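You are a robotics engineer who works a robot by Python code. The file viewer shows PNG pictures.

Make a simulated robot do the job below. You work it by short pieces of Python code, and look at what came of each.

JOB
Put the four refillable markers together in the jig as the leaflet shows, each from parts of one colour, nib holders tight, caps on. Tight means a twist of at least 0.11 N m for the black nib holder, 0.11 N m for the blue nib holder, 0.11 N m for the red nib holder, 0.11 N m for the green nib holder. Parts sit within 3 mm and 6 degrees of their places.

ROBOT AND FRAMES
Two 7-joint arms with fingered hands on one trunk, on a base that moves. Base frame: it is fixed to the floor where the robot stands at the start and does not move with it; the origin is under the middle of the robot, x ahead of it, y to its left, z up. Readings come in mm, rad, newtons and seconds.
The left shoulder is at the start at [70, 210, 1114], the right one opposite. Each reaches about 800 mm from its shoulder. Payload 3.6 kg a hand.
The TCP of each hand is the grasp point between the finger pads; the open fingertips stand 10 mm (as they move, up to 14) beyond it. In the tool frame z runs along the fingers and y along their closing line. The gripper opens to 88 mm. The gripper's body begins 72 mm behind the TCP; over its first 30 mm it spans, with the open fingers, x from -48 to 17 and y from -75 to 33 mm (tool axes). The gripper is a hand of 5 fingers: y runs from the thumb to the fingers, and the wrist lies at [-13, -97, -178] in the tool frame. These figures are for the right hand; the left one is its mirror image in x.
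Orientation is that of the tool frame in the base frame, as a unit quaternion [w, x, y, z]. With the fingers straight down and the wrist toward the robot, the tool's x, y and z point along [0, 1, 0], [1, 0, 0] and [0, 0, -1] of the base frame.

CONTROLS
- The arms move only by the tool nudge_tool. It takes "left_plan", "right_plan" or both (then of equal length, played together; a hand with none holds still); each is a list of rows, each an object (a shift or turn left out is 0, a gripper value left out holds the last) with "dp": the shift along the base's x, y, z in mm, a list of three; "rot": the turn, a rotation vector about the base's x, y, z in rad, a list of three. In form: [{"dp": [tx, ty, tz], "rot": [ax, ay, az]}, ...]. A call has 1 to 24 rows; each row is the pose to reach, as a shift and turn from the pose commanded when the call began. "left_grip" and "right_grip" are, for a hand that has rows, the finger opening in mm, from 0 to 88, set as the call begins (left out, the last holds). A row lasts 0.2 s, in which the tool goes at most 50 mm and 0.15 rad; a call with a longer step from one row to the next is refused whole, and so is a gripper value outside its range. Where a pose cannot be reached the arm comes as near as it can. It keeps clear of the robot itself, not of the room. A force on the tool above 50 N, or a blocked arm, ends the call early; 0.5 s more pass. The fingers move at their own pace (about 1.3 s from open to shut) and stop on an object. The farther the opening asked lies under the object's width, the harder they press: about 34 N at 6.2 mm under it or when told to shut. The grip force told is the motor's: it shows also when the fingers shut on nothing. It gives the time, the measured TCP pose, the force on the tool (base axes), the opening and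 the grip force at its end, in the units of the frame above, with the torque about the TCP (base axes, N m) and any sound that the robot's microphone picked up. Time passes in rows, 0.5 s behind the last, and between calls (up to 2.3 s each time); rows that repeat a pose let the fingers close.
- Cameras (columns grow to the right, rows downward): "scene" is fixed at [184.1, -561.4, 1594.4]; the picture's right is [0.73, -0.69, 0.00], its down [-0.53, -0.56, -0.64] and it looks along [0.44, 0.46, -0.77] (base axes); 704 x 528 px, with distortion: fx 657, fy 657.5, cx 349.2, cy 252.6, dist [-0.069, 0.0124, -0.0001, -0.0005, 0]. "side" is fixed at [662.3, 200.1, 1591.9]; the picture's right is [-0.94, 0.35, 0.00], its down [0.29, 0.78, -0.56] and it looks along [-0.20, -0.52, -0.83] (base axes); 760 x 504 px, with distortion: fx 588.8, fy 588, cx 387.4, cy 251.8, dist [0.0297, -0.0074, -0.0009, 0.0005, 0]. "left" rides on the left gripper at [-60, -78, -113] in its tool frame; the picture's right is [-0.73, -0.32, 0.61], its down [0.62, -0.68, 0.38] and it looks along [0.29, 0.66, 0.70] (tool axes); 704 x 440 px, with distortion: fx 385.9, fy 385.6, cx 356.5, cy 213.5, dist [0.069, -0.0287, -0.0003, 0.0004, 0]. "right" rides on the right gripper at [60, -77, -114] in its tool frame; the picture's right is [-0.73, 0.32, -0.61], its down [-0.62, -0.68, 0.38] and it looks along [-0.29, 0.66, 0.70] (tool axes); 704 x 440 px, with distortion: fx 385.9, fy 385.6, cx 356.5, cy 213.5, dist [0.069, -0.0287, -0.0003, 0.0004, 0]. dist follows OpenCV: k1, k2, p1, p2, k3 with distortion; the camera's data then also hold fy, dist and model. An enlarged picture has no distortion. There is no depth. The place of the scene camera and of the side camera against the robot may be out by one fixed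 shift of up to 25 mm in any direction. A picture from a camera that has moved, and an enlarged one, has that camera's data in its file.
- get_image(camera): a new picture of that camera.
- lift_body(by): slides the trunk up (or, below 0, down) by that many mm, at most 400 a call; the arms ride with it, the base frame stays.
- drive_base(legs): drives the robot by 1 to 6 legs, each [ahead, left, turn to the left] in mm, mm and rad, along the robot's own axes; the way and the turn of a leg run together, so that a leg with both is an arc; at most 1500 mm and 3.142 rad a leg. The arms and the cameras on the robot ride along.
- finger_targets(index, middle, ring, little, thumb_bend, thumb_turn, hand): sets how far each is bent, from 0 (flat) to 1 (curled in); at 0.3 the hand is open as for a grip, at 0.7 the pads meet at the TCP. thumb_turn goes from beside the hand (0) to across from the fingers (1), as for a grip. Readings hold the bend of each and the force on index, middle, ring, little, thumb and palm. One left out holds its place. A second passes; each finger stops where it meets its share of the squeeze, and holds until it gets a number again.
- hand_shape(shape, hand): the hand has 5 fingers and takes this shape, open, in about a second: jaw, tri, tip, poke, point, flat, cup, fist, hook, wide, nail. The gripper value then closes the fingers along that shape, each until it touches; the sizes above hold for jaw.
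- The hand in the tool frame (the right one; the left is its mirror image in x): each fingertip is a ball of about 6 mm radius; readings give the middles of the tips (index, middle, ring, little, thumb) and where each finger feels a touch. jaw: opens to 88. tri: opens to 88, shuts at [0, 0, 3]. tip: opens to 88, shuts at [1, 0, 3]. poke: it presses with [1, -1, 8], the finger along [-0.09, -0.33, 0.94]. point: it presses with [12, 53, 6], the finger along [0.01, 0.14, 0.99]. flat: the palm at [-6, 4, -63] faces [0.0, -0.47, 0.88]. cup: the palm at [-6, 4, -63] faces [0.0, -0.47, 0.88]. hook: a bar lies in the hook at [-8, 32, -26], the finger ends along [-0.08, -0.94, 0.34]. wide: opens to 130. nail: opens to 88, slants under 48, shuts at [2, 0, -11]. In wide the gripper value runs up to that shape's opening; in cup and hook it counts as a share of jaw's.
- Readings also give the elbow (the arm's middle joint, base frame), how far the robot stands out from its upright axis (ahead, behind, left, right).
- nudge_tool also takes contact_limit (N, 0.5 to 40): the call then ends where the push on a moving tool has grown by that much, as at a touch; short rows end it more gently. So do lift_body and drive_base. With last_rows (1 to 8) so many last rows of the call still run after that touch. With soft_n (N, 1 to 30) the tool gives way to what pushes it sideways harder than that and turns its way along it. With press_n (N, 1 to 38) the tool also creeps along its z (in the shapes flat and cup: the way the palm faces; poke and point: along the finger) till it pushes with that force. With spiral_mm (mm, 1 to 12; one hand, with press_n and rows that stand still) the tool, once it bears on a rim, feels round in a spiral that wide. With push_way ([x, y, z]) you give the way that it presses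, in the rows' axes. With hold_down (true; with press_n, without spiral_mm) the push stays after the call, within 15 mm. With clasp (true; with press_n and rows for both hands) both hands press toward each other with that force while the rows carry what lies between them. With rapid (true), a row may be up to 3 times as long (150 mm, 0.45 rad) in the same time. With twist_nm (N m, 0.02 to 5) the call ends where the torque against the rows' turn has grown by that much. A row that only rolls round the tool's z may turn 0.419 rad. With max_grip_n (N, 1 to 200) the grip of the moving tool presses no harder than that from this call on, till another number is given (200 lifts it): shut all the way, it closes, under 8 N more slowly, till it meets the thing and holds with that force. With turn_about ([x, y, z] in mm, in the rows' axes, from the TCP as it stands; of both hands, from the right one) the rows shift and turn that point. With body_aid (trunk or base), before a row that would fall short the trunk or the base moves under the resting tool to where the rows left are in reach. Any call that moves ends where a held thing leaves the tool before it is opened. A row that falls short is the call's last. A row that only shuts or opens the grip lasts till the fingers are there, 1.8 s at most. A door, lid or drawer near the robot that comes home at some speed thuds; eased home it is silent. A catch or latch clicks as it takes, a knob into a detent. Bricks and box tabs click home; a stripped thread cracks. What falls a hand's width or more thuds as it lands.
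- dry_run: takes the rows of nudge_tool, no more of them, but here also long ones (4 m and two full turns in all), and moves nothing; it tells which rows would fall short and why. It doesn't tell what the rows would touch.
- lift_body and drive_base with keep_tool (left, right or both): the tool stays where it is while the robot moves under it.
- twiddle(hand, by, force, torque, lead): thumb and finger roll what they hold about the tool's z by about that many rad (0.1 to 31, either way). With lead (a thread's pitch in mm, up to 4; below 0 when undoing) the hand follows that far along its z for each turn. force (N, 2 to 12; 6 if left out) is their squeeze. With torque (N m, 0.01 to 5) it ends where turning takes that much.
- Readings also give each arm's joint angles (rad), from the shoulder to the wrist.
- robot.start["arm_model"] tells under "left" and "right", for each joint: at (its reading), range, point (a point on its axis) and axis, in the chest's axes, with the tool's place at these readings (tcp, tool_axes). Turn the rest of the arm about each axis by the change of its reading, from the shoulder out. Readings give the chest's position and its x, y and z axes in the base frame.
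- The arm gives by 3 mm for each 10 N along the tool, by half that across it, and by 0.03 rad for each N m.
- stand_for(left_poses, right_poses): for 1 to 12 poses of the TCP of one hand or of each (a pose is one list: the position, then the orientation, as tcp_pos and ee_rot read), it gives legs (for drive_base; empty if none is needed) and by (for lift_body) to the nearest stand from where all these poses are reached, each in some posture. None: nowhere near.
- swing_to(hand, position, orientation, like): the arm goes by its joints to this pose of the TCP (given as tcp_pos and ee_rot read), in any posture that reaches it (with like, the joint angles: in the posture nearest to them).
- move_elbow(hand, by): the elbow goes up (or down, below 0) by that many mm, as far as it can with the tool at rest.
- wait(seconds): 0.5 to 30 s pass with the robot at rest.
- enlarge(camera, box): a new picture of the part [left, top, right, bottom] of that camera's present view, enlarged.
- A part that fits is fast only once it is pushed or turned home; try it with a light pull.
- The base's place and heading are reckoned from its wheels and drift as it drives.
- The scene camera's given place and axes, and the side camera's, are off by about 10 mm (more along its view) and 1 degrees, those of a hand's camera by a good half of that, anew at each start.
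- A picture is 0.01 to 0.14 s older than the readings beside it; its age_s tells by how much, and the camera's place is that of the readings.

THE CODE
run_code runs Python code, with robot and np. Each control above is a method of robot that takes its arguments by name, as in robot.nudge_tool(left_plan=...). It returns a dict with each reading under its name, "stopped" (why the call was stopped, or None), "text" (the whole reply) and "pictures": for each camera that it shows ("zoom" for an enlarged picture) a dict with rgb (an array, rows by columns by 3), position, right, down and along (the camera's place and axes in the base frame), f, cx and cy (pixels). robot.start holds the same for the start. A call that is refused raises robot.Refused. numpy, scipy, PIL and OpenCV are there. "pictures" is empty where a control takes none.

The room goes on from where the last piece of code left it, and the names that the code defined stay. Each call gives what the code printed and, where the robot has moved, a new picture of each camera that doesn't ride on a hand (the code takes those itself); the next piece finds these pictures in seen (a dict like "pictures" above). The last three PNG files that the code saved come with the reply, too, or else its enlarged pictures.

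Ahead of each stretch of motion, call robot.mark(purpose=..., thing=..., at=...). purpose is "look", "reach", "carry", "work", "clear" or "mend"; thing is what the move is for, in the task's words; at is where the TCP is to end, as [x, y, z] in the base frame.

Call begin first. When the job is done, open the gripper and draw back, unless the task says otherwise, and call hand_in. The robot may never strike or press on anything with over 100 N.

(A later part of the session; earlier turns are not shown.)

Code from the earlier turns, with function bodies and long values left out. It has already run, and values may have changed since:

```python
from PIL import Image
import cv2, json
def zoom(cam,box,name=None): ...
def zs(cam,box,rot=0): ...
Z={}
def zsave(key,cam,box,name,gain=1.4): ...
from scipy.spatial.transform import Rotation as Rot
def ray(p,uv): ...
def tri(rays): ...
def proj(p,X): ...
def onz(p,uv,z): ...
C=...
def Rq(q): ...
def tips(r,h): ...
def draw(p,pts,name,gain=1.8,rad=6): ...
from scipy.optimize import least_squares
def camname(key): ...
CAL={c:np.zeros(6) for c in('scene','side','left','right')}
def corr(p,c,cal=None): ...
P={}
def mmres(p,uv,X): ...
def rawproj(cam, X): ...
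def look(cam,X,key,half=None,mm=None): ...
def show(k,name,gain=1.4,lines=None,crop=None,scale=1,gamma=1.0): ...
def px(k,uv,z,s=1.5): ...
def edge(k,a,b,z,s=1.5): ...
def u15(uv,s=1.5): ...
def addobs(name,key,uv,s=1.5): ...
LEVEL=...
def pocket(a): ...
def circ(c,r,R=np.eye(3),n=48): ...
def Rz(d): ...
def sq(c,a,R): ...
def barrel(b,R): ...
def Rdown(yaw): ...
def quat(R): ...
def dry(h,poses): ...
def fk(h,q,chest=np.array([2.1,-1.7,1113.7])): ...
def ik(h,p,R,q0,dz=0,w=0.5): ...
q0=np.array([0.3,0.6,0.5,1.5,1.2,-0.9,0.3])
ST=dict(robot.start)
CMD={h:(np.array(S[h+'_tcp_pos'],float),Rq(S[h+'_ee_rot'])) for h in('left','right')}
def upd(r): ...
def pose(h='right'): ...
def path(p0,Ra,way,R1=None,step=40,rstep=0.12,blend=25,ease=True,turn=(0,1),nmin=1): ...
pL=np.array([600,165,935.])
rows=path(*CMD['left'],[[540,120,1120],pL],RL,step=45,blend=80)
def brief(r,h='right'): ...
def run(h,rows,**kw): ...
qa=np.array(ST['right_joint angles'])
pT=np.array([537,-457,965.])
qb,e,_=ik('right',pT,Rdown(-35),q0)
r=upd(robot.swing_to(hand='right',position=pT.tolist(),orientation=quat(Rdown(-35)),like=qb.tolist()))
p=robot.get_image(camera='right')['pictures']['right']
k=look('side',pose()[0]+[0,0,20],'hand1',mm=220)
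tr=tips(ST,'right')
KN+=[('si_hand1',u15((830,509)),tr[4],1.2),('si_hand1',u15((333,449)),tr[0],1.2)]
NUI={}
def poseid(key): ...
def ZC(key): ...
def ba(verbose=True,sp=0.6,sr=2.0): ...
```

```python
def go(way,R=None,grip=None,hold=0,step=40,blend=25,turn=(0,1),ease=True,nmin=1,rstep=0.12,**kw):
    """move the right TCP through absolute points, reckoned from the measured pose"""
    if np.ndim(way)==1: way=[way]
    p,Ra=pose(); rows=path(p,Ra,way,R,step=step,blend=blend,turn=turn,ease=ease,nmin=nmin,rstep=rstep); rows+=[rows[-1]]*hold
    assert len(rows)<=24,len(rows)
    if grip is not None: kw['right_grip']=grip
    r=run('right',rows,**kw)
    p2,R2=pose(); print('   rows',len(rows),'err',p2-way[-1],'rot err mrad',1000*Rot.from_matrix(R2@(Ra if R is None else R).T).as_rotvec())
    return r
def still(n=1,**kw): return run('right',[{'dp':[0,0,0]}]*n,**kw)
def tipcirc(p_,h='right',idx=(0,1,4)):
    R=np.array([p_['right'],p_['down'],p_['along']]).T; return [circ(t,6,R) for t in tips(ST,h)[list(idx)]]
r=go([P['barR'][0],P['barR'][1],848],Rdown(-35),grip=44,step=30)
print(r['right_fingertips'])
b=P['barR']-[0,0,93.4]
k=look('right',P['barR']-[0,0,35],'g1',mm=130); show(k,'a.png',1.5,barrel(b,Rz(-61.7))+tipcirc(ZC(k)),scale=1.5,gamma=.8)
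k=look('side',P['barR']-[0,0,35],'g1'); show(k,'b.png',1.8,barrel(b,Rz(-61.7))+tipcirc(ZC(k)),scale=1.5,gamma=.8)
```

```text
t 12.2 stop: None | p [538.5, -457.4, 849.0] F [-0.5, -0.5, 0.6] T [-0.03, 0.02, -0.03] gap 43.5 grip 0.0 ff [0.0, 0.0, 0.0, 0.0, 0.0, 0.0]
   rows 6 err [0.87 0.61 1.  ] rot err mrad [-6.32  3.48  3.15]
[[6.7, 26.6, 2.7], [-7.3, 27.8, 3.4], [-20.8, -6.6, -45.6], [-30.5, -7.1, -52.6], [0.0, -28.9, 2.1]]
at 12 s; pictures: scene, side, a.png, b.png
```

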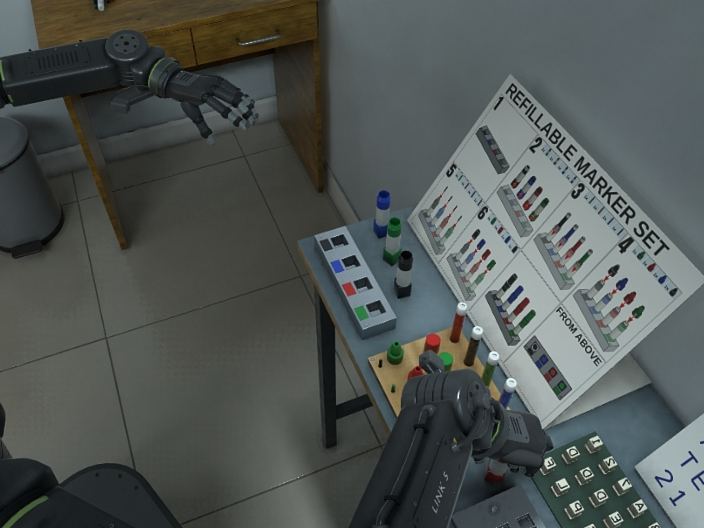

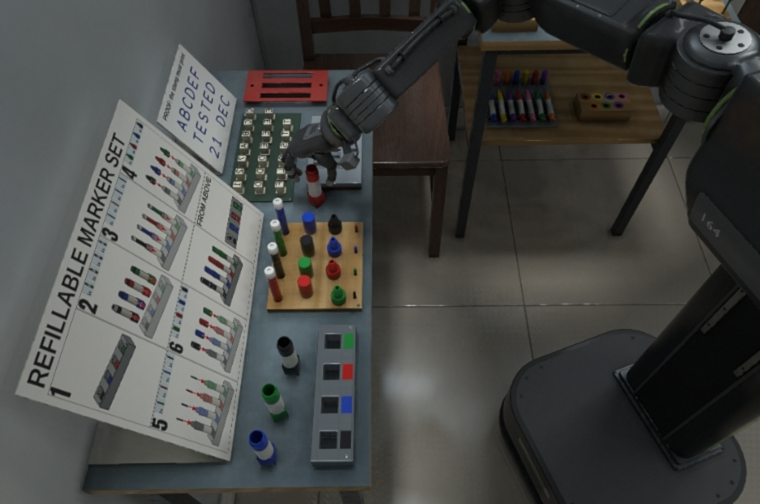

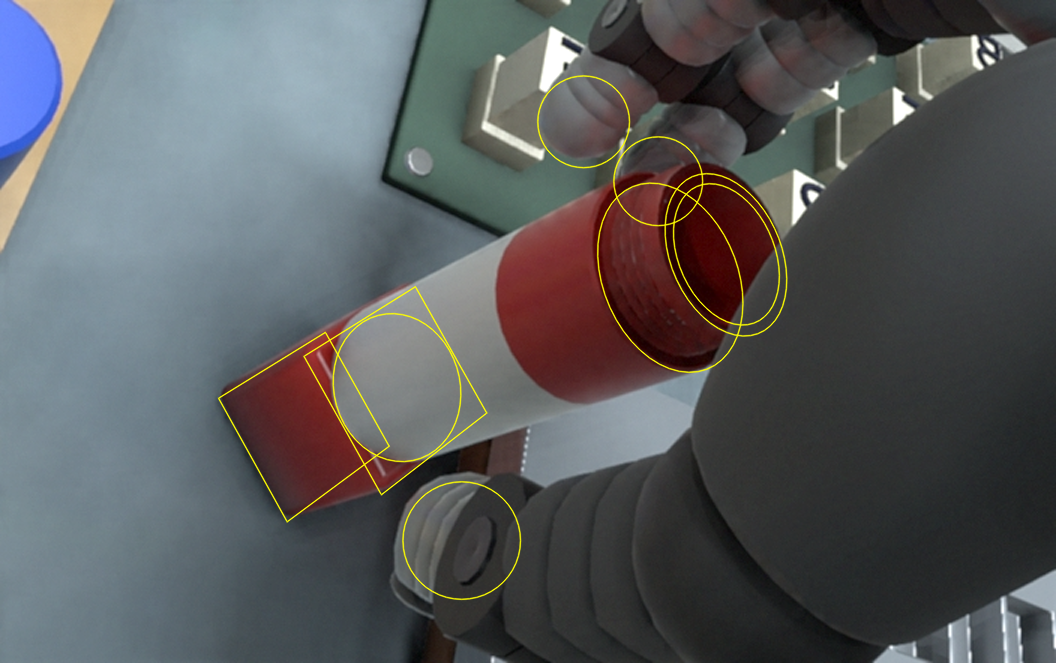

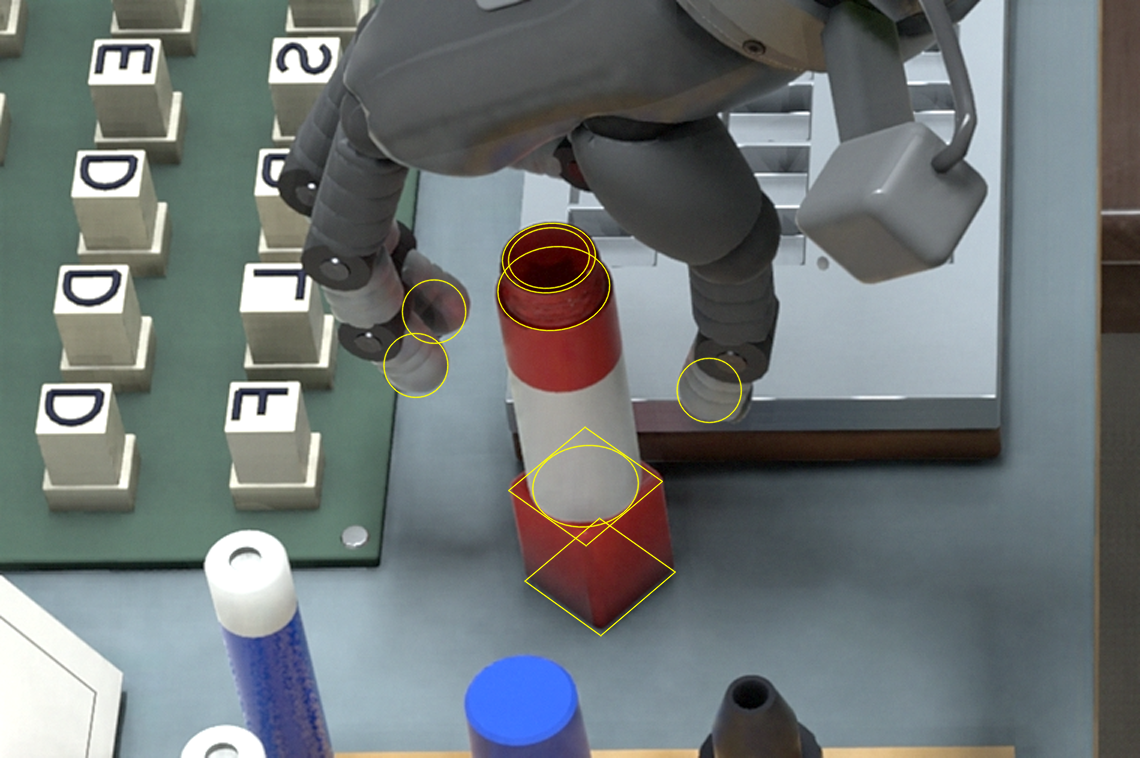

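```python
tr=tips(ST,'right'); KN+=[('R_g1',u15((590,112)),tr[0],0.8),('R_g1',u15((455,532)),tr[4],1.0),('si_g1',u15((415,364)),tr[0],0.6),('si_g1',u15((712,389)),tr[4],0.6),('si_g1',u15((438,309)),tr[1],0.8)]
addobs('gscrew','R_g1',(419,161))
r=run('right',[{'dp':[-0.7,-0.6,0]}]*6,right_grip=0,max_grip_n=12)
print(r['text'])
k=look('right',P['barR']-[0,0,35],'g2',mm=130); show(k,'a.png',1.5,barrel(b,Rz(-61.7))+tipcirc(ZC(k)),scale=1.5,gamma=.8)
k=look('side',P['barR']-[0,0,35],'g2'); show(k,'b.png',1.8,barrel(b,Rz(-61.7))+tipcirc(ZC(k)),scale=1.5,gamma=.8)
```

```text
t 15.0 stop: None | p [537.1, -458.3, 850.8] F [0.2, 0.0, 0.3] T [0.03, 0.0, -0.02] gap 14.8 grip 10.9 ff [6.5, 4.1, 0.0, 0.1, 9.7, 0.1]
time_s: 15.0
left_tcp_pos: [598.7, 166.6, 935.4]
left_ee_rot: [0.335, 0.926, 0.165, 0.059]
left_force: [0.0, 0.5, 0.2]
left_mean force: [-0.04, -0.04, -0.13]
left_wrist_torque: [0.01, 0.02, 0.0]
left_finger_gap: 87.8
left_grip_force: 0.1
left_shape: jaw
left_bend: [0.3, 0.3, 0.3, 0.3, 0.3, 0.97]
left_finger forces: [0.0, 0.0, 0.1, 0.0, 0.0, 0.0]
left_fingertips: [[-4.8, 48.7, 2.3], [9.5, 49.4, 2.7], [23.5, 49.6, 0.0], [35.6, 48.2, -16.4], [0.6, -49.7, 1.2]]
left_joint angles: [1.073, 0.888, -1.121, 1.34, 2.546, -0.855, -1.395]
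left_elbow: [264.1, 428.5, 1023.3]
right_tcp_pos: [537.1, -458.3, 850.8]
right_ee_rot: [0.002, 0.886, 0.463, -0.003]
right_force: [0.2, 0.0, 0.3]
right_mean force: [-0.04, -0.19, 0.02]
right_wrist_torque: [0.03, 0.0, -0.02]
right_finger_gap: 14.8
right_grip_force: 10.9
right_shape: tri
right_bend: [0.64, 0.64, 1.0, 1.0, 0.62, 1.0]
right_finger forces: [6.5, 4.1, 0.0, 0.1, 9.7, 0.1]
right_fingertips: [[7.3, 12.1, 2.6], [-7.4, 13.0, 2.4], [-21.3, -5.1, -54.3], [-30.9, -5.4, -59.1], [-0.2, -14.5, 2.1]]
right_touch: [[5.6, 9.8, 2.9], [-5.0, 9.8, 3.0], -, -, [-0.2, -11.0, 3.0]]
right_joint angles: [1.463, 1.304, -1.717, 1.71, 0.866, -1.056, 1.272]
right_elbow: [179.2, -499.0, 1100.5]
right joints allow a turn about the tool's z of: [1.222, -1.92]
trunk travel left (down, up): [-650.0, 290.0]
robot x, y, heading: [-1.9, -0.1, -0.003]
stands out: [650.0, 267.0, 503.0, 562.0]
chest position: [3.3, -0.9, 1116.3]
chest axes: [[1.0, 0.0, -0.0027], [0.0, 1.0, 0.0004], [0.0027, -0.0004, 1.0]]
at 15 s; pictures: scene, side, a.png, b.png
```

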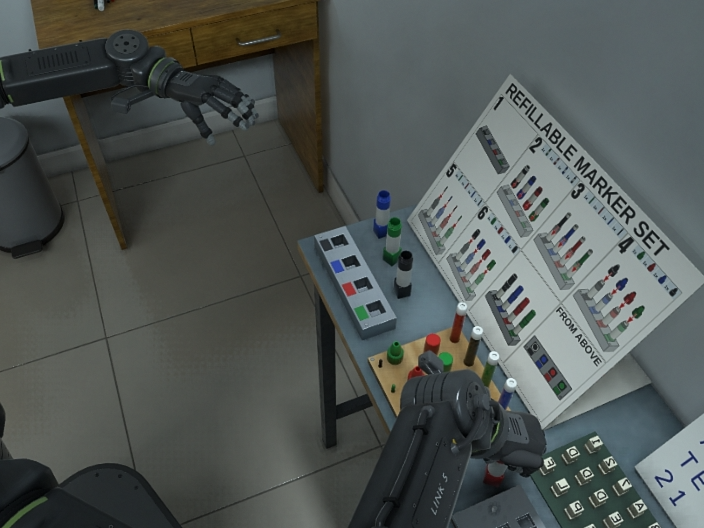

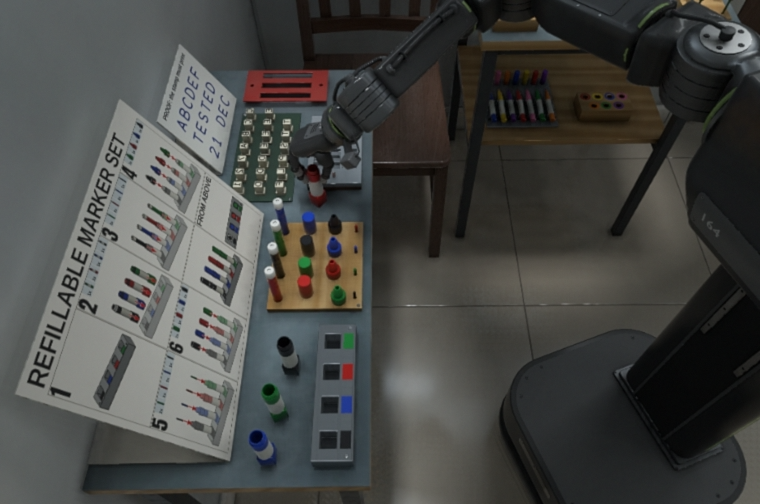

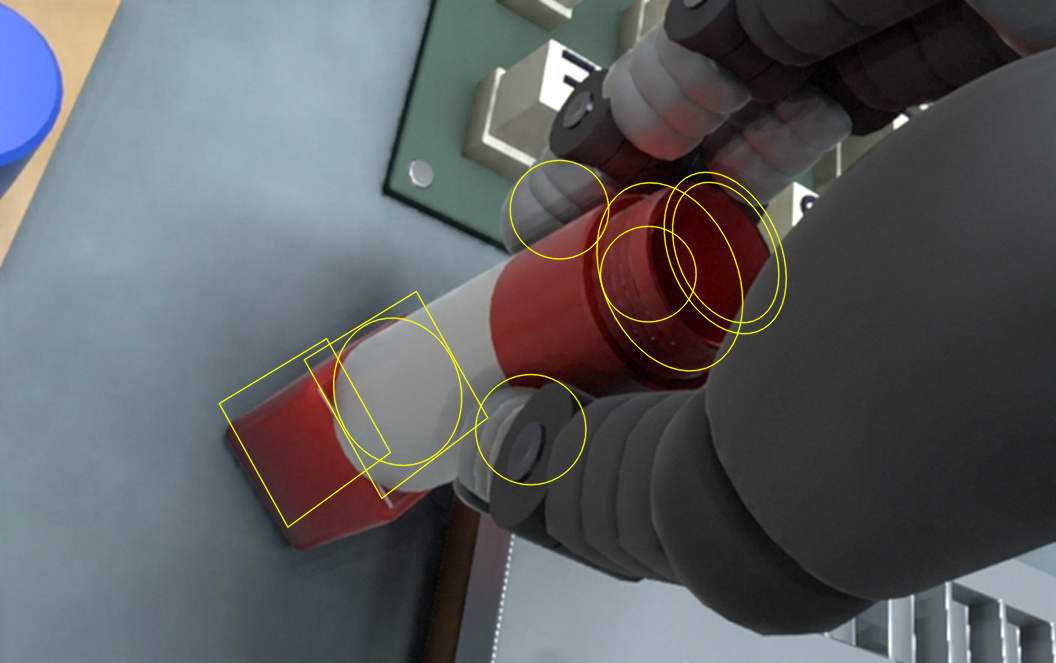

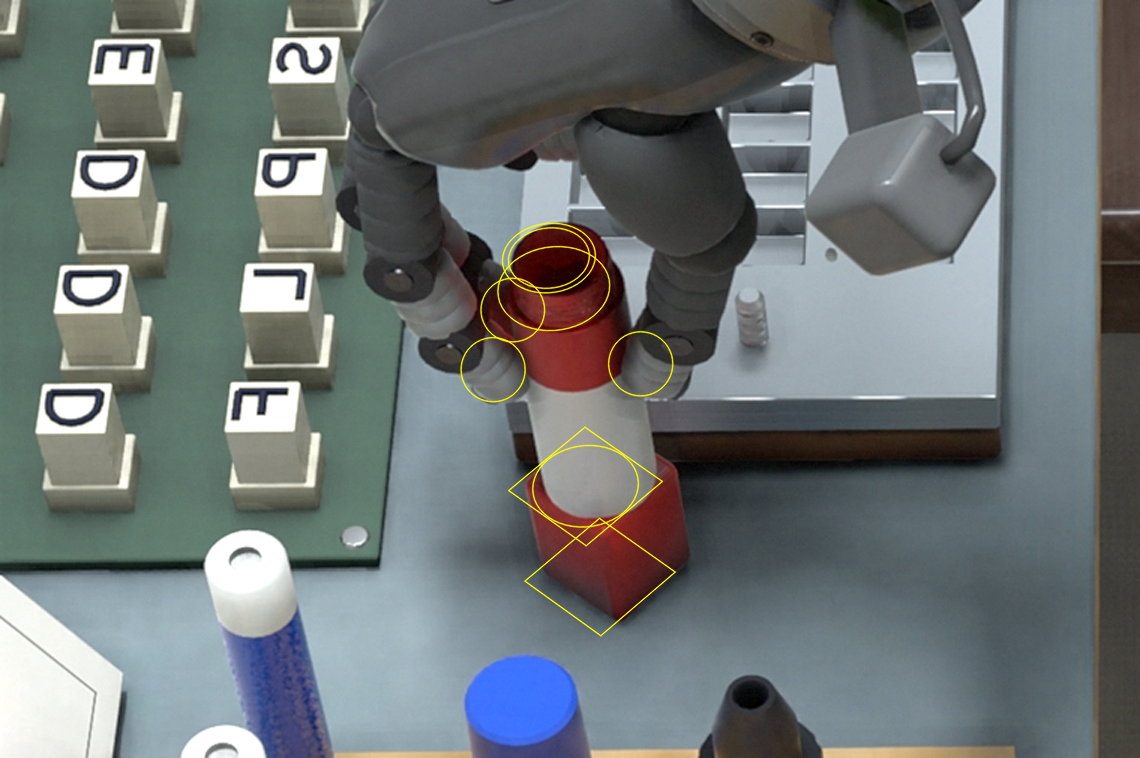

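```python
pk=pocket('R'); p,_=pose()
robot.mark(purpose='carry',thing='red barrel',at=[float(pk[0]),float(pk[1]),856])
r=go([[p[0],p[1],930],[pk[0],pk[1],930],[pk[0],pk[1],893]],Rdown(6.4),blend=30,turn=(0.2,0.85))
print(r['right_fingertips'],r.get('right_touch'))
def views(X,key,lines=None,mmR=130,cams=('right','left','side','scene')):
    ks=[look(c,X,key,mm=mmR if c=='right' else None) for c in cams]; return ks
ks=views(pose()[0]-[0,0,45],'h1',mmR=150)
b=pose()[0]-[0,0,69]
for k,n in zip(ks,'abc'): show(k,n+'.png',1.5,barrel(b,Rz(-20.3))+[sq(pk,24,Rz(-20.3))],scale=1.5,gamma=.8)
```

```text
t 18.9 stop: None | p [614.3, -132.2, 891.2] F [-0.2, -0.2, -0.5] T [0.02, -0.02, -0.02] gap 14.4 grip 11.8 ff [7.3, 4.3, 0.1, 0.1, 11.2, 0.0]
   rows 13 err [ 0.4   0.75 -1.8 ] rot err mrad [ 4.47 -4.   -1.33]
[[8.5, 11.9, 3.4], [-8.6, 12.0, 3.7], [-21.2, -4.3, -55.1], [-30.9, -5.4, -59.1], [-0.2, -14.5, 2.1]] [[6.2, 9.3, 3.1], [-6.0, 9.0, 3.5], None, None, [-0.4, -11.5, 2.3]]
at 19 s; pictures: scene, side, a.png, b.png, c.png
```

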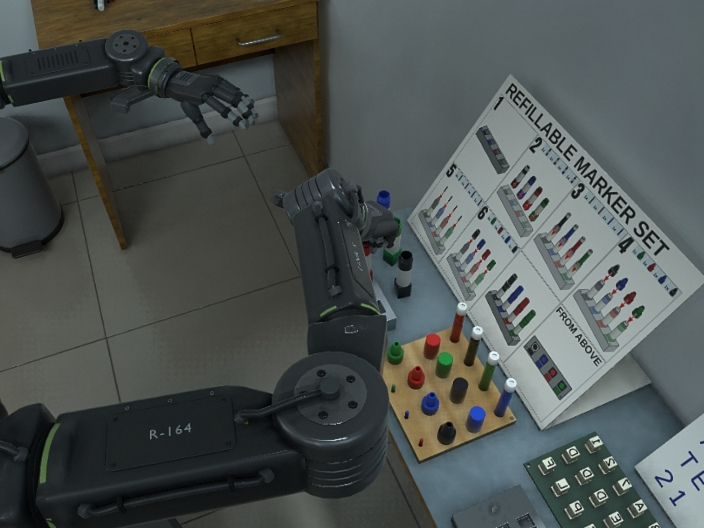

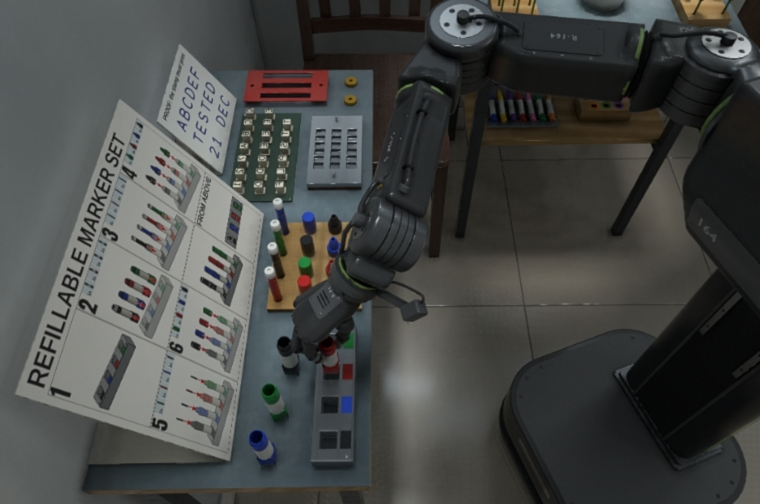

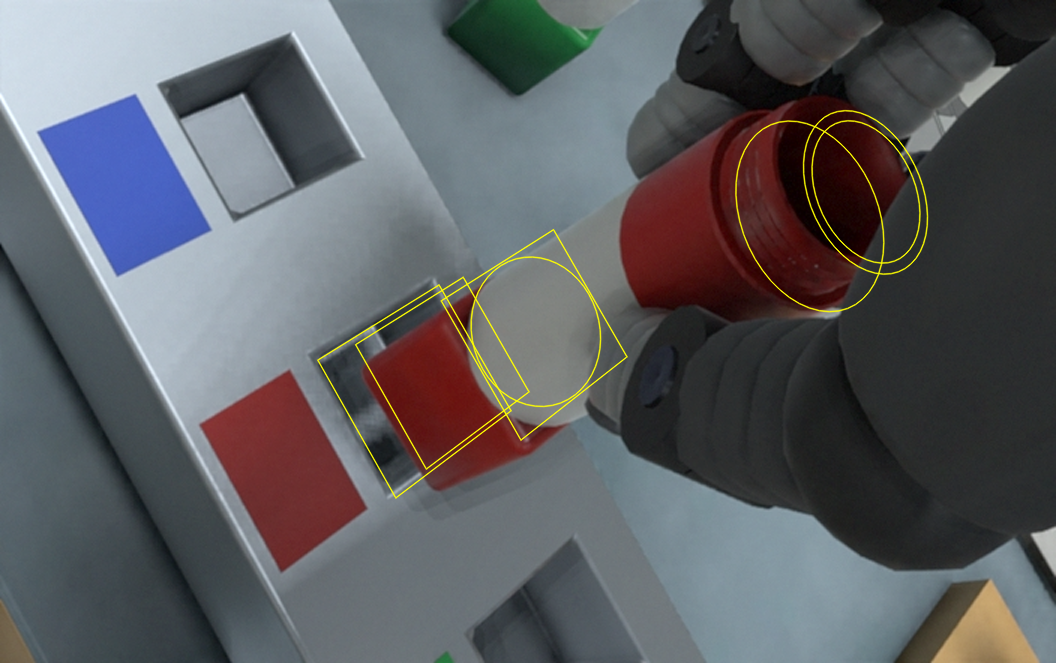

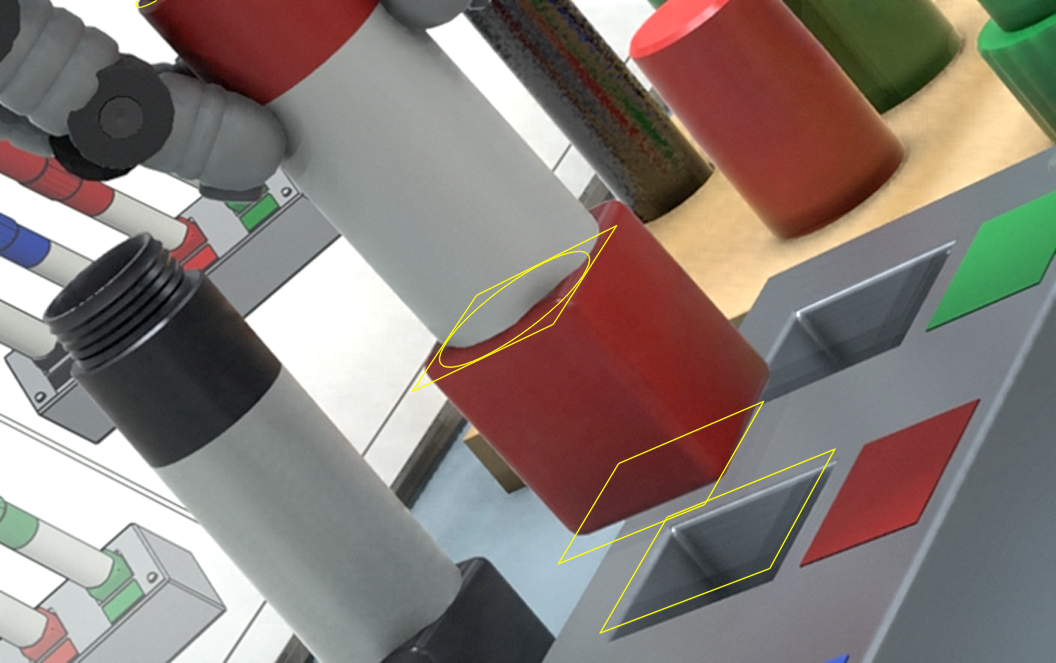

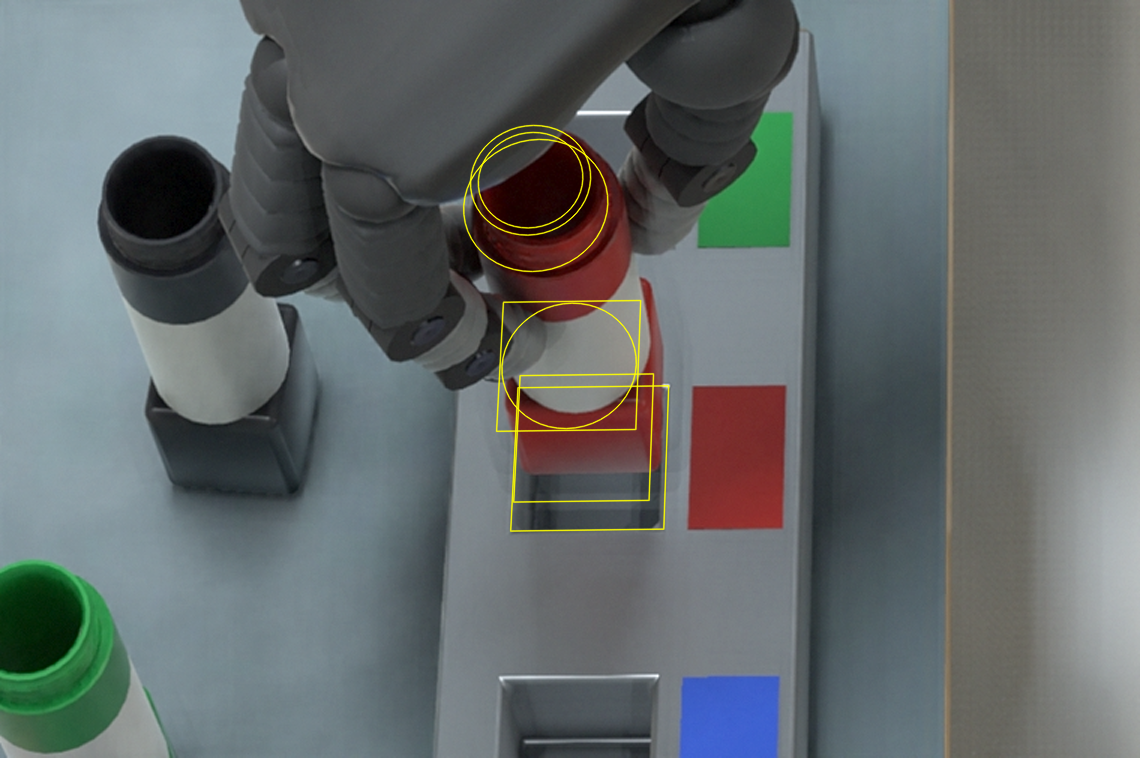

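```python
from scipy.ndimage import map_coordinates, gaussian_filter
for n,l in {'lB':[(38,132),(136,94),(211,230),(117,276)],'lR':[(200,425),(290,370),(367,510),(281,572)],'pB':[(157,84),(293,31),(365,158),(233,223)]}.items():
    for c,uv in zip(('nl','fl','fr','nr'),l): addobs(n+c,'R_h1',uv)
addobs('pGfl','R_h1',(576,533));addobs('pGnl','R_h1',(465,635))
for c,uv in zip(('nr','fr','fl','nl'),[(979,400),(866,444),(801,567),(917,522)]): addobs('lR'+c,'L_h1',uv)
addobs('lGfl','L_h1',(926,331));addobs('lGfr','L_h1',(979,222));addobs('pGnr','L_h1',(957,239));addobs('pRnr','L_h1',(836,461));addobs('barK','L_h1',(97,277))
for c,uv in zip(('fr','nr','nl','fl'),[(693,386),(785,386),(783,528),(689,529)]): addobs('lR'+c,'si_h1',uv)
addobs('barK','si_h1',(162,192));addobs('lGnr','si_h1',(792,112));addobs('lGnl','si_h1',(790,246));addobs('lBfr','si_h1',(682,678));addobs('lBnr','si_h1',(779,677))
ba(['barK','barB','barG'])
for a in 'KBRG':
    L=np.array([P['l'+a+c] for c in('nl','fl','fr','nr')]); print(a,pocket(a),(Rz(20.3)@(L-pocket(a)).T).T.round(1).tolist())
```

```text
cost 154.0 n 652
scene [ -7.85 -10.24 -19.7    4.26   3.    -9.18] sd [1.87 1.64 1.15 1.62 2.12 1.37]
side [ 6.66 -9.03 -8.3  -1.94  3.83  7.52] sd [1.6  1.5  1.17 1.61 1.75 1.73]
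left [-1.67  2.95 -8.88  6.44 -2.66  1.18] sd [0.79 0.9  0.95 2.13 1.94 1.73]
right [ 1.1   2.31  7.41  0.51 -8.99 -3.04] sd [0.67 0.67 0.71 2.5  2.66 1.99]
['left', 435.5, -106.5, 1313.5] [ 0.34  0.15  0.17 -0.56  0.35  0.03]
['left', 497.4, 269.6, 974.1] [-0.26  0.13 -0.6  -0.29 -1.04 -0.7 ]
['left', 497.9, 271.8, 974.2] [-0.11 -0.22  0.24  1.4   0.45  0.77]
['right', 273.6, -388.4, 1153.6] [ 0.31 -0.49 -0.09  1.41 -1.16 -0.67]
['right', 508.3, -364.8, 1078.2] [-0.5   0.17  0.07 -0.94 -0.03  1.41]
['right', 508.9, -362.8, 961.9] [ 0.08  0.25  0.05 -0.34  0.47 -0.08]
['right', 529.2, -80.4, 1003.2] [ 0.11  0.09  0.1  -0.04  0.07 -0.85]
worst [('barK', 'L_jig1', 1.2), ('lKnl', 'L_jig1', 1.1), ('lKfr', 'L_jig1', 1.0), ('tcorner3', 'si_tray2', 0.9), ('lGnr', 'L_jig1', 0.9), ('lBfr', 'L_jig1', 0.8)]
barK [ 663.81 -170.37  874.32] sd [0.48 0.52 0.66]
barB [728.94 -59.19 874.6 ] sd [0.65 0.61 0.67]
barG [ 699.49 -112.44  874.4 ] sd [0.57 0.56 0.67]
K [647.02 -43.02 811.32] [[-30.6, 12.0, 0.3], [-15.5, 12.3, 0.3], [-15.3, -11.3, 0.1], [-30.4, -11.4, 0.1]]
B [630.56 -87.88 811.33] [[-30.8, 12.0, 0.3], [-15.8, 12.0, 0.0], [-15.8, -11.7, -0.2], [-30.7, -11.7, 0.2]]
R [ 613.97 -132.88  811.35] [[-30.9, 12.2, 0.3], [-16.0, 12.1, 0.2], [-16.1, -11.8, 0.2], [-30.8, -11.6, 0.2]]
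G [ 597.01 -177.78  811.31] [[-30.5, 12.4, 0.4], [-16.0, 12.1, 0.4], [-16.0, -11.8, 0.5], [-30.4, -11.6, 0.4]]
at 19 s; pictures: none, as the robot has not moved
```

```python
JY=-20.3; RJ=Rz(JY)
JC=np.mean([pocket(a) for a in 'KBRG'],0)
PK={a:JC+RJ@np.array([0,v,0]) for a,v in zip('KBRG',(72,24,-24,-72))}
print({a:(PK[a]-pocket(a)).round(2) for a in PK})
def projN(p,X):
    v=X-p['position']; z=v@p['along']; return np.c_[p['cx']+p['f']*(v@p['right'])/z,p['cy']+p['f']*(v@p['down'])/z],z
# edge primitives in the part frame: each gives (points, tangents, valid) for a camera at o
def limb(o,h0,h1,r0,r1=None,n=10,sides=(1,-1)):
    r1=r0 if r1 is None else r1; h=np.linspace(h0,h1,n); r=np.linspace(r0,r1,n); sl=(r1-r0)/(h1-h0); d=np.hypot(o[0],o[1]); a0=np.arctan2(o[1],o[0])
    c=(r0+sl*(o[2]-h0))/d; X=[];T=[]
    for s in sides:
        a=a0+s*np.arccos(np.clip(c,-1,1)); X.append(np.c_[r*np.cos(a),r*np.sin(a),h]); T.append(np.tile([sl*np.cos(a),sl*np.sin(a),1],(n,1)))
    X=np.vstack(X); return X,np.vstack(T),np.full(len(X),abs(c)<1)
def ring(o,h,r,a1=-75,a2=75,n=14):
    a=np.arctan2(o[1],o[0])+np.radians(np.linspace(a1,a2,n)); return np.c_[r*np.cos(a),r*np.sin(a),np.full(n,h)],np.c_[-np.sin(a),np.cos(a),0*a],np.ones(n,bool)
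def foot(o,a,hf,rc,n=7):
    m=a/2-rc; X=[];T=[];V=[]; N=[np.array(v,float) for v in([1,0,0],[0,1,0],[-1,0,0],[0,-1,0])]; ez=np.array([0,0,1.])
    ff=[(o-nn*a/2)@nn>0 for nn in N]
    def add(pts,t,out,ok):
        nn=np.cross(t,o-pts); nn/=np.linalg.norm(nn,axis=1)[:,None]; nn*=np.sign(nn@out)[:,None]; X.append(pts+rc*nn);T.append(np.tile(t,(n,1)));V.append(np.full(n,ok))
    for i in range(4):
        j=(i+1)%4; add((N[i]+N[j])*m+np.outer(np.linspace(rc+2,hf-rc-2,n),ez),ez,N[i]+N[j],ff[i]!=ff[j])
        add(N[i]*m+rc*ez+np.outer(np.linspace(-m+1,m-1,n),N[j]),N[j],N[i]-ez,ff[i])
    return np.vstack(X),np.vstack(T),np.concatenate(V)
def cat(L): return tuple(np.concatenate([l[i] for l in L]) for i in range(3))
def labels(o,g=None):
    X=[];T=[]
    for v in(72,24,-24,-72):
        c=np.array([[-30.75,v+12,.3],[-15.8,v+12,.3],[-15.8,v-11.8,.3],[-30.75,v-11.8,.3]])
        for i in range(4):
            A,B=c[i],c[(i+1)%4]
            for t in np.linspace(.15,.85,4): X.append(A+(B-A)*t);T.append(B-A)
    return np.array(X),np.array(T),np.ones(len(X),bool)
G=dict(a=21.2,hf=30,rc=1.5,rl=10.3,hl=67,rb=10.5,hs=85,rn=8.8,ri=7.7,ht=93.4)
def m_barrel(o,g):
    return cat([foot(o,g['a'],g['hf'],g['rc']),limb(o,g['hf']+6,g['hl']-2,g['rl'],n=12),limb(o,g['hl']+2,g['hs']-2,g['rb'],n=6),ring(o,g['hl'],g['rb']),ring(o,g['hf'],g['rl'],-70,70,8),ring(o,g['ht'],g['ri'],-80,80,8),ring(o,g['ht'],g['rn'],110,250,8)])
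def fingermask(p,X,st):
    """True where the sight line to X passes through the right hand's thumb or fingertips (rough capsules)"""
    if st is None: return np.zeros(len(X),bool)
    tp=np.array(st['right_tcp_pos']);R=Rq(st['right_ee_rot']);ft=np.array(st['right_fingertips']); B=[]
    def cap(a,b,r0,r1):
        for t in np.linspace(0,1,8): B.append((a+(b-a)*t,r0+(r1-r0)*t))
    th=ft[4]; k1=th+[0,-9,-13]; k2=np.array([3,th[1]*0.3-26,-42]); cap(th,k1,7,9);cap(k1,k2,9,11);cap(k2,np.array([4,-28,-75.]),12.5,14)
    for i in(0,1):
        k1=ft[i]+[0,13,-9]; cap(ft[i],k1,7,8.5); cap(k1,k1+[0,7,-18],8.5,9)
    o=p['position']; d=X-o; L=np.linalg.norm(d,axis=1); d=d/L[:,None]; m=np.zeros(len(X),bool)
    for c,r in B:
        c=tp+R@c; t=d@(c-o); m|=(np.linalg.norm(o+d*t[:,None]-c,axis=1)<r)&(t<L+2)
    return m
LAB={}
def lab(k):
    if k not in LAB or LAB[k][0] is not Z[k]:
        im=(np.clip(Z[k]['rgb']/255.,0,1)**0.7).astype(np.float32); L=cv2.cvtColor(im,cv2.COLOR_RGB2Lab); LAB[k]=(Z[k],[gaussian_filter(L[...,i],0.9) for i in range(3)])
    return LAB[k][1]
def search(k,uv,nrm,rng,thr=1.2):
    L=lab(k); s=np.arange(-np.ceil(rng)-1,np.ceil(rng)+1.01,0.5); tg=np.c_[-nrm[:,1],nrm[:,0]]; prof=0
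    for dt in(-3,-1.5,0,1.5,3):
        Q=uv[:,None,:]+s[None,:,None]*nrm[:,None,:]+dt*tg[:,None,:]; prof=prof+np.stack([map_coordinates(c,[Q[...,1],Q[...,0]],order=1,mode='nearest') for c in L],-1)/5
    g=np.linalg.norm(prof[:,2:]-prof[:,:-2],axis=2); s=s[1:-1]
    pk=(g[:,1:-1]>=g[:,2:])&(g[:,1:-1]>=g[:,:-2]); sc=np.where(pk,np.minimum(g[:,1:-1],8)*np.exp(-0.5*(s[1:-1]/(rng*0.8))**2),0)
    i=sc.argmax(1)+1; n=np.arange(len(uv)); a,b_,c=g[n,i-1],g[n,i],g[n,i+1]
    off=s[i]+0.25*(a-c)/np.minimum(a-2*b_+c,-1e-6); return off,(sc.max(1)>0)&(b_>thr)
class Part:
    def __init__(s,model,b,R=np.eye(3),sp=5,sr=(100,100,100),piv=0,vis=None):
        s.model=model;s.b0=np.array(b,float);s.R0=R;s.sig=np.r_[np.broadcast_to(sp,3),np.broadcast_to(sr,3)];s.x=np.zeros(6);s.piv=piv;s.vis=vis
    def pose(s,x=None):
        x=s.x if x is None else x; R=Rot.from_rotvec(x[3:]/1000).as_matrix()@s.R0; return s.b0+x[:3]+(s.R0[:,2]-R[:,2])*s.piv,R
    def at(s,h): b,R=s.pose(); return b+R[:,2]*h
def track(keys,parts,st=None,rngs=(3,2,1.2,0.8,0.5,0.5),free=(),out='abc',csig={'right':(0.4,2.),'left':(0.6,2.),'side':(0.3,0.3),'scene':(0.3,0.3)},gain=1.5,scale=1.5,excl=None):
    cams=sorted({camname(k) for k in keys}); nu={c:np.zeros(6) for c in cams}; g0=dict(G); gx=np.zeros(len(free)); np_=len(parts)
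    def unpack(x): return [x[6*i:6*i+6] for i in range(np_)],{c:x[6*(np_+i):6*(np_+i)+6] for i,c in enumerate(cams)},dict(g0,**{f:g0[f]+x[6*(np_+len(cams))+i] for i,f in enumerate(free)})
    def cam(k,nu): c=camname(k); return corr(Z[k],c,{c:CAL[c]+nu[c]})
    def pts(p,pt,x,g):
        b,R=pt.pose(x); X,T,V=pt.model(R.T@(p['position']-b),g); return b+X@R.T,T@R.T,V
    x=np.concatenate([pt.x for pt in parts]+[nu[c] for c in cams]+[gx]); sig=np.concatenate([pt.sig for pt in parts]+[np.r_[[csig[c][0]]*3,[csig[c][1]]*3] for c in cams]+[np.full(len(free),2.)])
    for rg in rngs:
        xs,nu,g=unpack(x); M=[]
        for k in keys:
            p=cam(k,nu);Hh,W=p['rgb'].shape[:2]
            for j,pt in enumerate(parts):
                if pt.vis and camname(k) not in pt.vis: continue
                X,T,V=pts(p,pt,xs[j],g); uv,z=projN(p,X); t2=projN(p,X+0.01*T)[0]-uv; t2/=np.linalg.norm(t2,axis=1)[:,None]+1e-12; nr=np.c_[-t2[:,1],t2[:,0]]
                V=V&(uv[:,0]>6)&(uv[:,0]<W-6)&(uv[:,1]>6)&(uv[:,1]<Hh-6)&(z>20)&~fingermask(p,X,st)
                if excl: V&=~excl(k,p,X,j,[q.pose(xx) for q,xx in zip(parts,xs)])
                idx=np.where(V)[0]
                if len(idx)==0: continue
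                off,ok=search(k,uv[idx],nr[idx],max(2.,rg*p['f']/z[idx].mean())); idx=idx[ok]
                M.append((k,j,idx,uv[idx]+off[ok,None]*nr[idx],nr[idx]))
        def res(x):
            xs,nu,g=unpack(x); pc={k:cam(k,nu) for k in keys}; r=[]
            for k,j,idx,q,nr in M:
                uv,z=projN(pc[k],pts(pc[k],parts[j],xs[j],g)[0][idx]); r.append(((uv-q)*nr).sum(1)*z/pc[k]['f'])
            return np.concatenate(r)
        sc=max(0.15,rg/4)
        for it in range(5):
            r0=res(x); Jm=np.stack([(res(x+np.eye(len(x))[i]*0.01)-r0)/0.01 for i in range(len(x))],1) if it in(0,3) else Jm
            w=1/(1+(r0/sc)**2)/(0.35**2); A=Jm.T@(Jm*w[:,None])+np.diag(1/sig**2); x=x-np.linalg.solve(A,Jm.T@(w*r0)+x/sig**2)
    xs,nu,g=unpack(x); r0=res(x); cov=np.linalg.inv(A)
    for pt,xx in zip(parts,xs): pt.x=xx.copy()
    i0=0; ims={}
    for k in keys: ims[k]=cv2.resize((255*np.clip(Z[k]['rgb']/255*gain,0,1)**0.8).astype(np.uint8),None,fx=scale,fy=scale,interpolation=cv2.INTER_CUBIC)
    stat={}
    for k,j,idx,q,nr in M:
        rr=r0[i0:i0+len(idx)]; i0+=len(idx); stat[(k,j)]='%d/%d'%((abs(rr)<0.3).sum(),len(idx)); p=cam(k,nu); uv=projN(p,pts(p,parts[j],xs[j],g)[0][idx])[0]
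        for u_,e in zip(uv,rr): cv2.circle(ims[k],tuple((((u_+.5)*scale-.5)*16).round().astype(int).tolist()),32,(255,255,0) if abs(e)<0.3 else (255,0,255),-1,cv2.LINE_AA,4)
    for k,n in zip(keys,out): Image.fromarray(ims[k]).save(n+'.png')
    print('inliers',stat); print('cam nuis',{c:v.round(1).tolist() for c,v in nu.items()})
    if free: print({f:round(float(g[f]),2) for f in free})
    track.nu=nu; track.g=g; track.sd=np.sqrt(np.diag(cov)); track.ims=ims
    return g
def jigpart(): return Part(labels,JC,RJ,sp=0.01,sr=0.01)
def tilt(R): return np.degrees(np.arccos(np.clip(R[2,2],-1,1)))
def yaw(R): return np.degrees(np.arctan2(R[1,0]-R[0,1],R[0,0]+R[1,1]))
tb=JC[2]-30
parts=[Part(m_barrel,[*P['barK'][:2],tb],Rz(-26),sp=(2,2,0.3),sr=(1,1,100)),Part(m_barrel,[*P['barG'][:2],tb],Rz(1.6),sp=(2,2,0.3),sr=(1,1,100)),Part(m_barrel,[*P['barB'][:2],tb],Rz(-18),sp=(2,2,0.3),sr=(1,1,100)),jigpart()]
g=track(['L_bar3','sc_bar3','si_jigA','si_bar3','sc_jigB'],parts,free=list(G),rngs=(1.5,1,0.7,0.5,0.5))
for pt in parts[:3]: print(pt.pose()[0],yaw(pt.pose()[1]))
```

```text
{'K': array([0.1 , 0.15, 0.01]), 'B': array([-0.09,  0.  , -0.  ]), 'R': array([-0.16, -0.02, -0.02]), 'G': array([ 0.15, -0.14,  0.01])}
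inliers {('L_bar3', 0): '73/80', ('L_bar3', 1): '92/96', ('L_bar3', 2): '95/100', ('sc_bar3', 0): '76/81', ('sc_bar3', 1): '97/99', ('sc_bar3', 2): '64/71', ('sc_bar3', 3): '16/16', ('si_jigA', 0): '89/100', ('si_jigA', 1): '91/102', ('si_jigA', 2): '78/87', ('si_jigA', 3): '62/64', ('si_bar3', 0): '21/23', ('si_bar3', 1): '96/102', ('si_bar3', 2): '39/42', ('sc_jigB', 0): '86/91', ('sc_jigB', 1): '13/16', ('sc_jigB', 3): '48/48'}
cam nuis {'left': [0.7, -0.1, 0.2, -0.5, 0.3, 1.9], 'scene': [0.1, 0.0, -0.0, -0.1, 0.1, -0.0], 'side': [0.1, -0.0, -0.1, 0.0, 0.0, -0.1]}
{'a': 21.25, 'hf': 29.7, 'rc': 1.15, 'rl': 11.02, 'hl': 67.86, 'rb': 10.78, 'hs': 85.01, 'rn': 8.94, 'ri': 8.04, 'ht': 92.84}
[ 663.87 -170.33  781.37] -24.979522007266223
[ 699.83 -112.13  781.39] 3.254910500636853
[729.23 -59.06 781.41] -17.580787644763454
at 19 s; pictures: a.png, b.png, c.png
```

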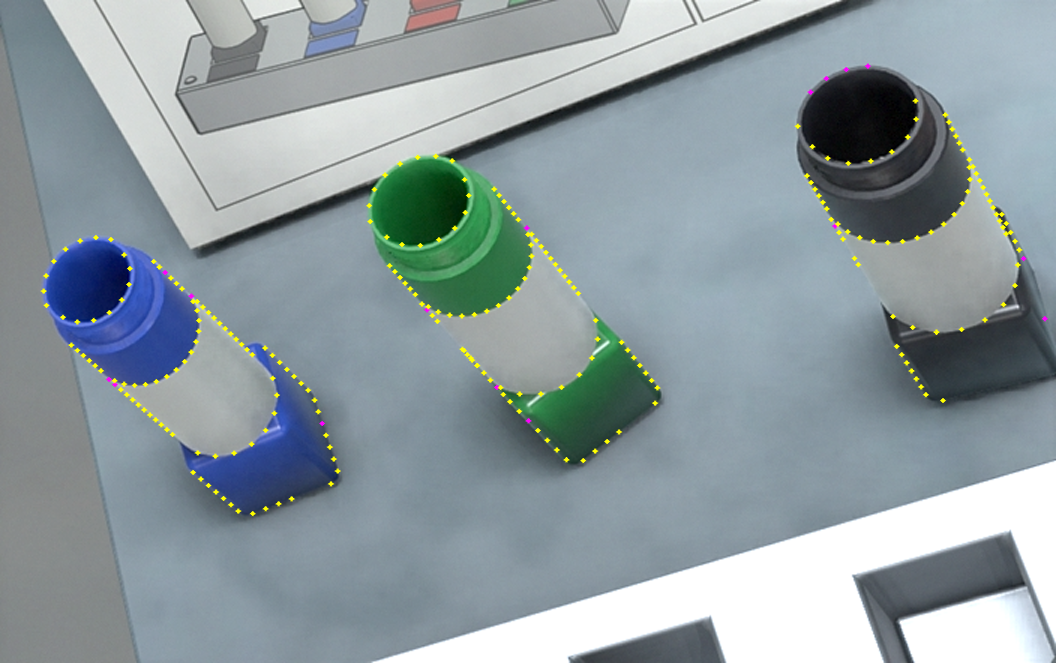

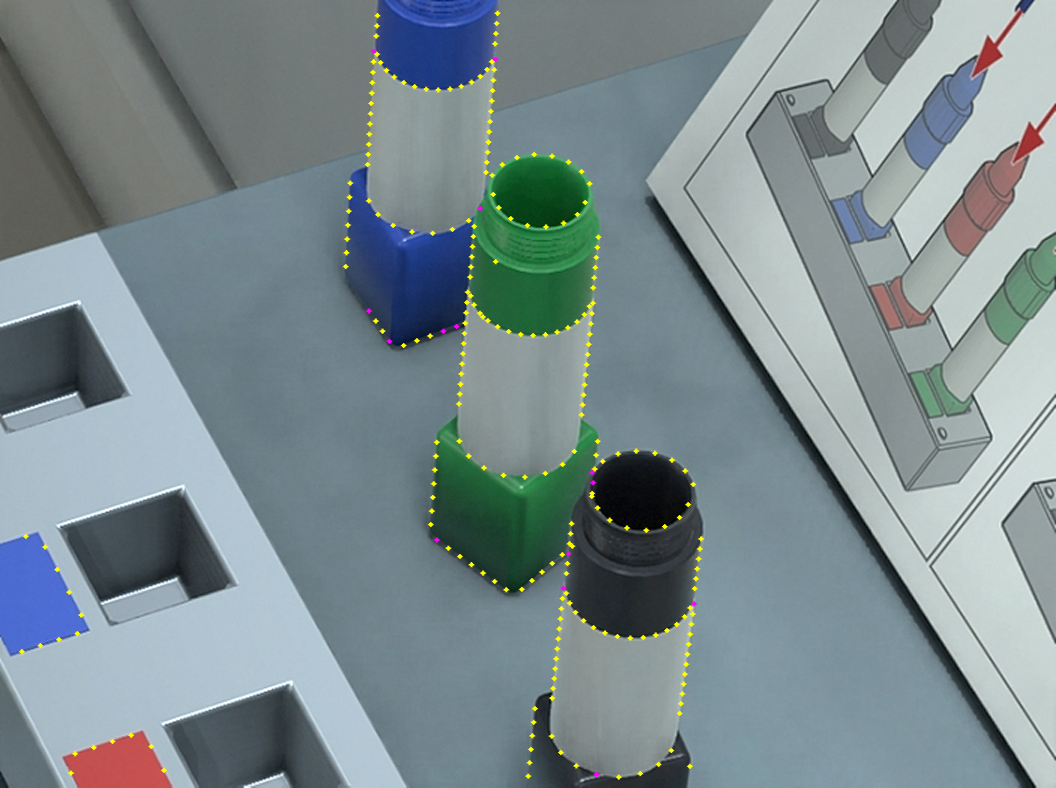

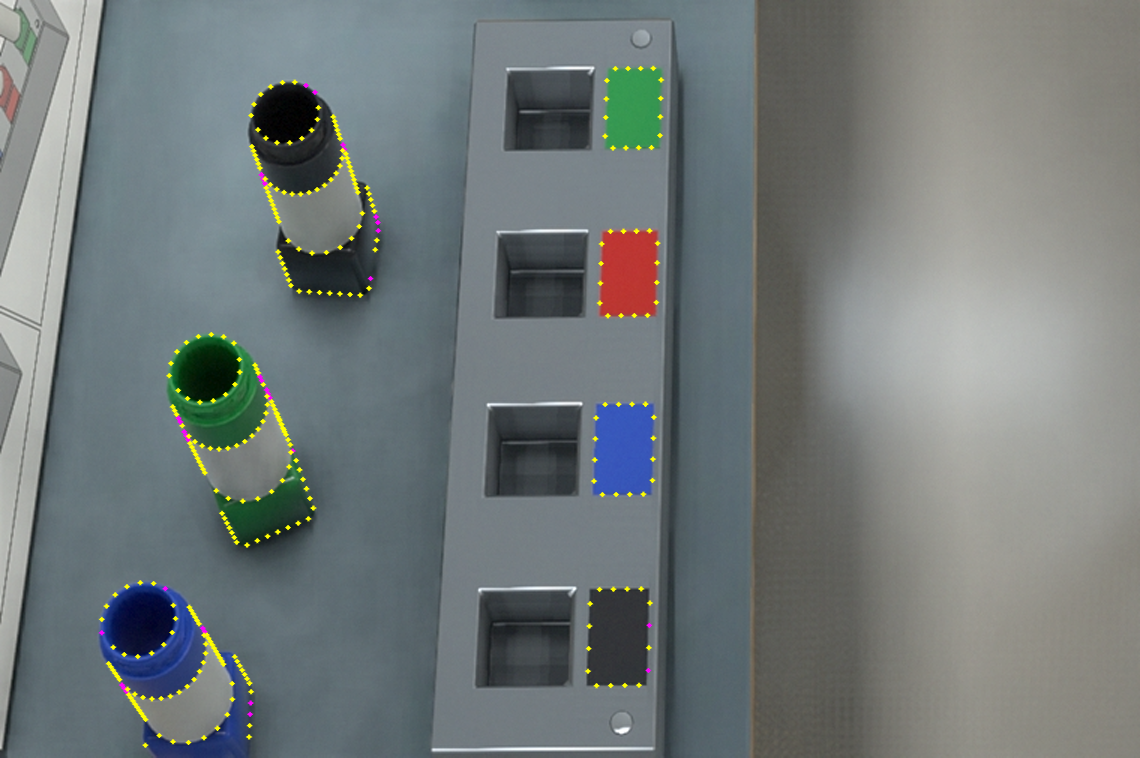

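```python
G.update(g)
BAR={a:(pt.pose()[0],yaw(pt.pose()[1])) for a,pt in zip('KGB',parts)}
ks=['R_h1','L_h1','si_h1',look('left',JC+[0,0,20],'h1w',mm=260)]
p,R=pose()
held=Part(m_barrel,p-[0,0,68]+[-2,-3.5,0],Rot.from_rotvec([-0.06,0.02,0]).as_matrix()@RJ,sp=4,sr=80,piv=40)
track(ks,[held,jigpart()],st=ST)
b,Rb=held.pose(); print(b,b-PK['R'],'tilt',tilt(Rb),Rb[:,2]*57.3,'yaw',yaw(Rb),track.sd[:6]); print('in hand',R.T@(b-p),R.T@Rb[:,2]*57.3)
```

```text
inliers {('R_h1', 0): '58/69', ('R_h1', 1): '32/32', ('L_h1', 0): '62/67', ('L_h1', 1): '23/27', ('si_h1', 0): '73/78', ('si_h1', 1): '33/33', ('L_h1w', 0): '73/85', ('L_h1w', 1): '52/64'}
cam nuis {'left': [0.1, -0.4, 0.3, 0.7, 0.1, 0.7], 'right': [0.5, 0.0, -0.4, -0.8, -0.0, -0.7], 'side': [0.1, -0.0, 0.0, 0.1, 0.0, -0.0]}
[ 611.35 -135.35  823.35] [-2.47 -2.45 12.03] tilt 3.378777331604204 [ 1.03  3.22 57.2 ] yaw -19.827389935607723 [0.09 0.11 0.11 1.83 1.59 8.13]
in hand [-3.08 -3.59 67.82] [  3.31   1.63 -57.18]
at 19 s; pictures: a.png, b.png, c.png
```

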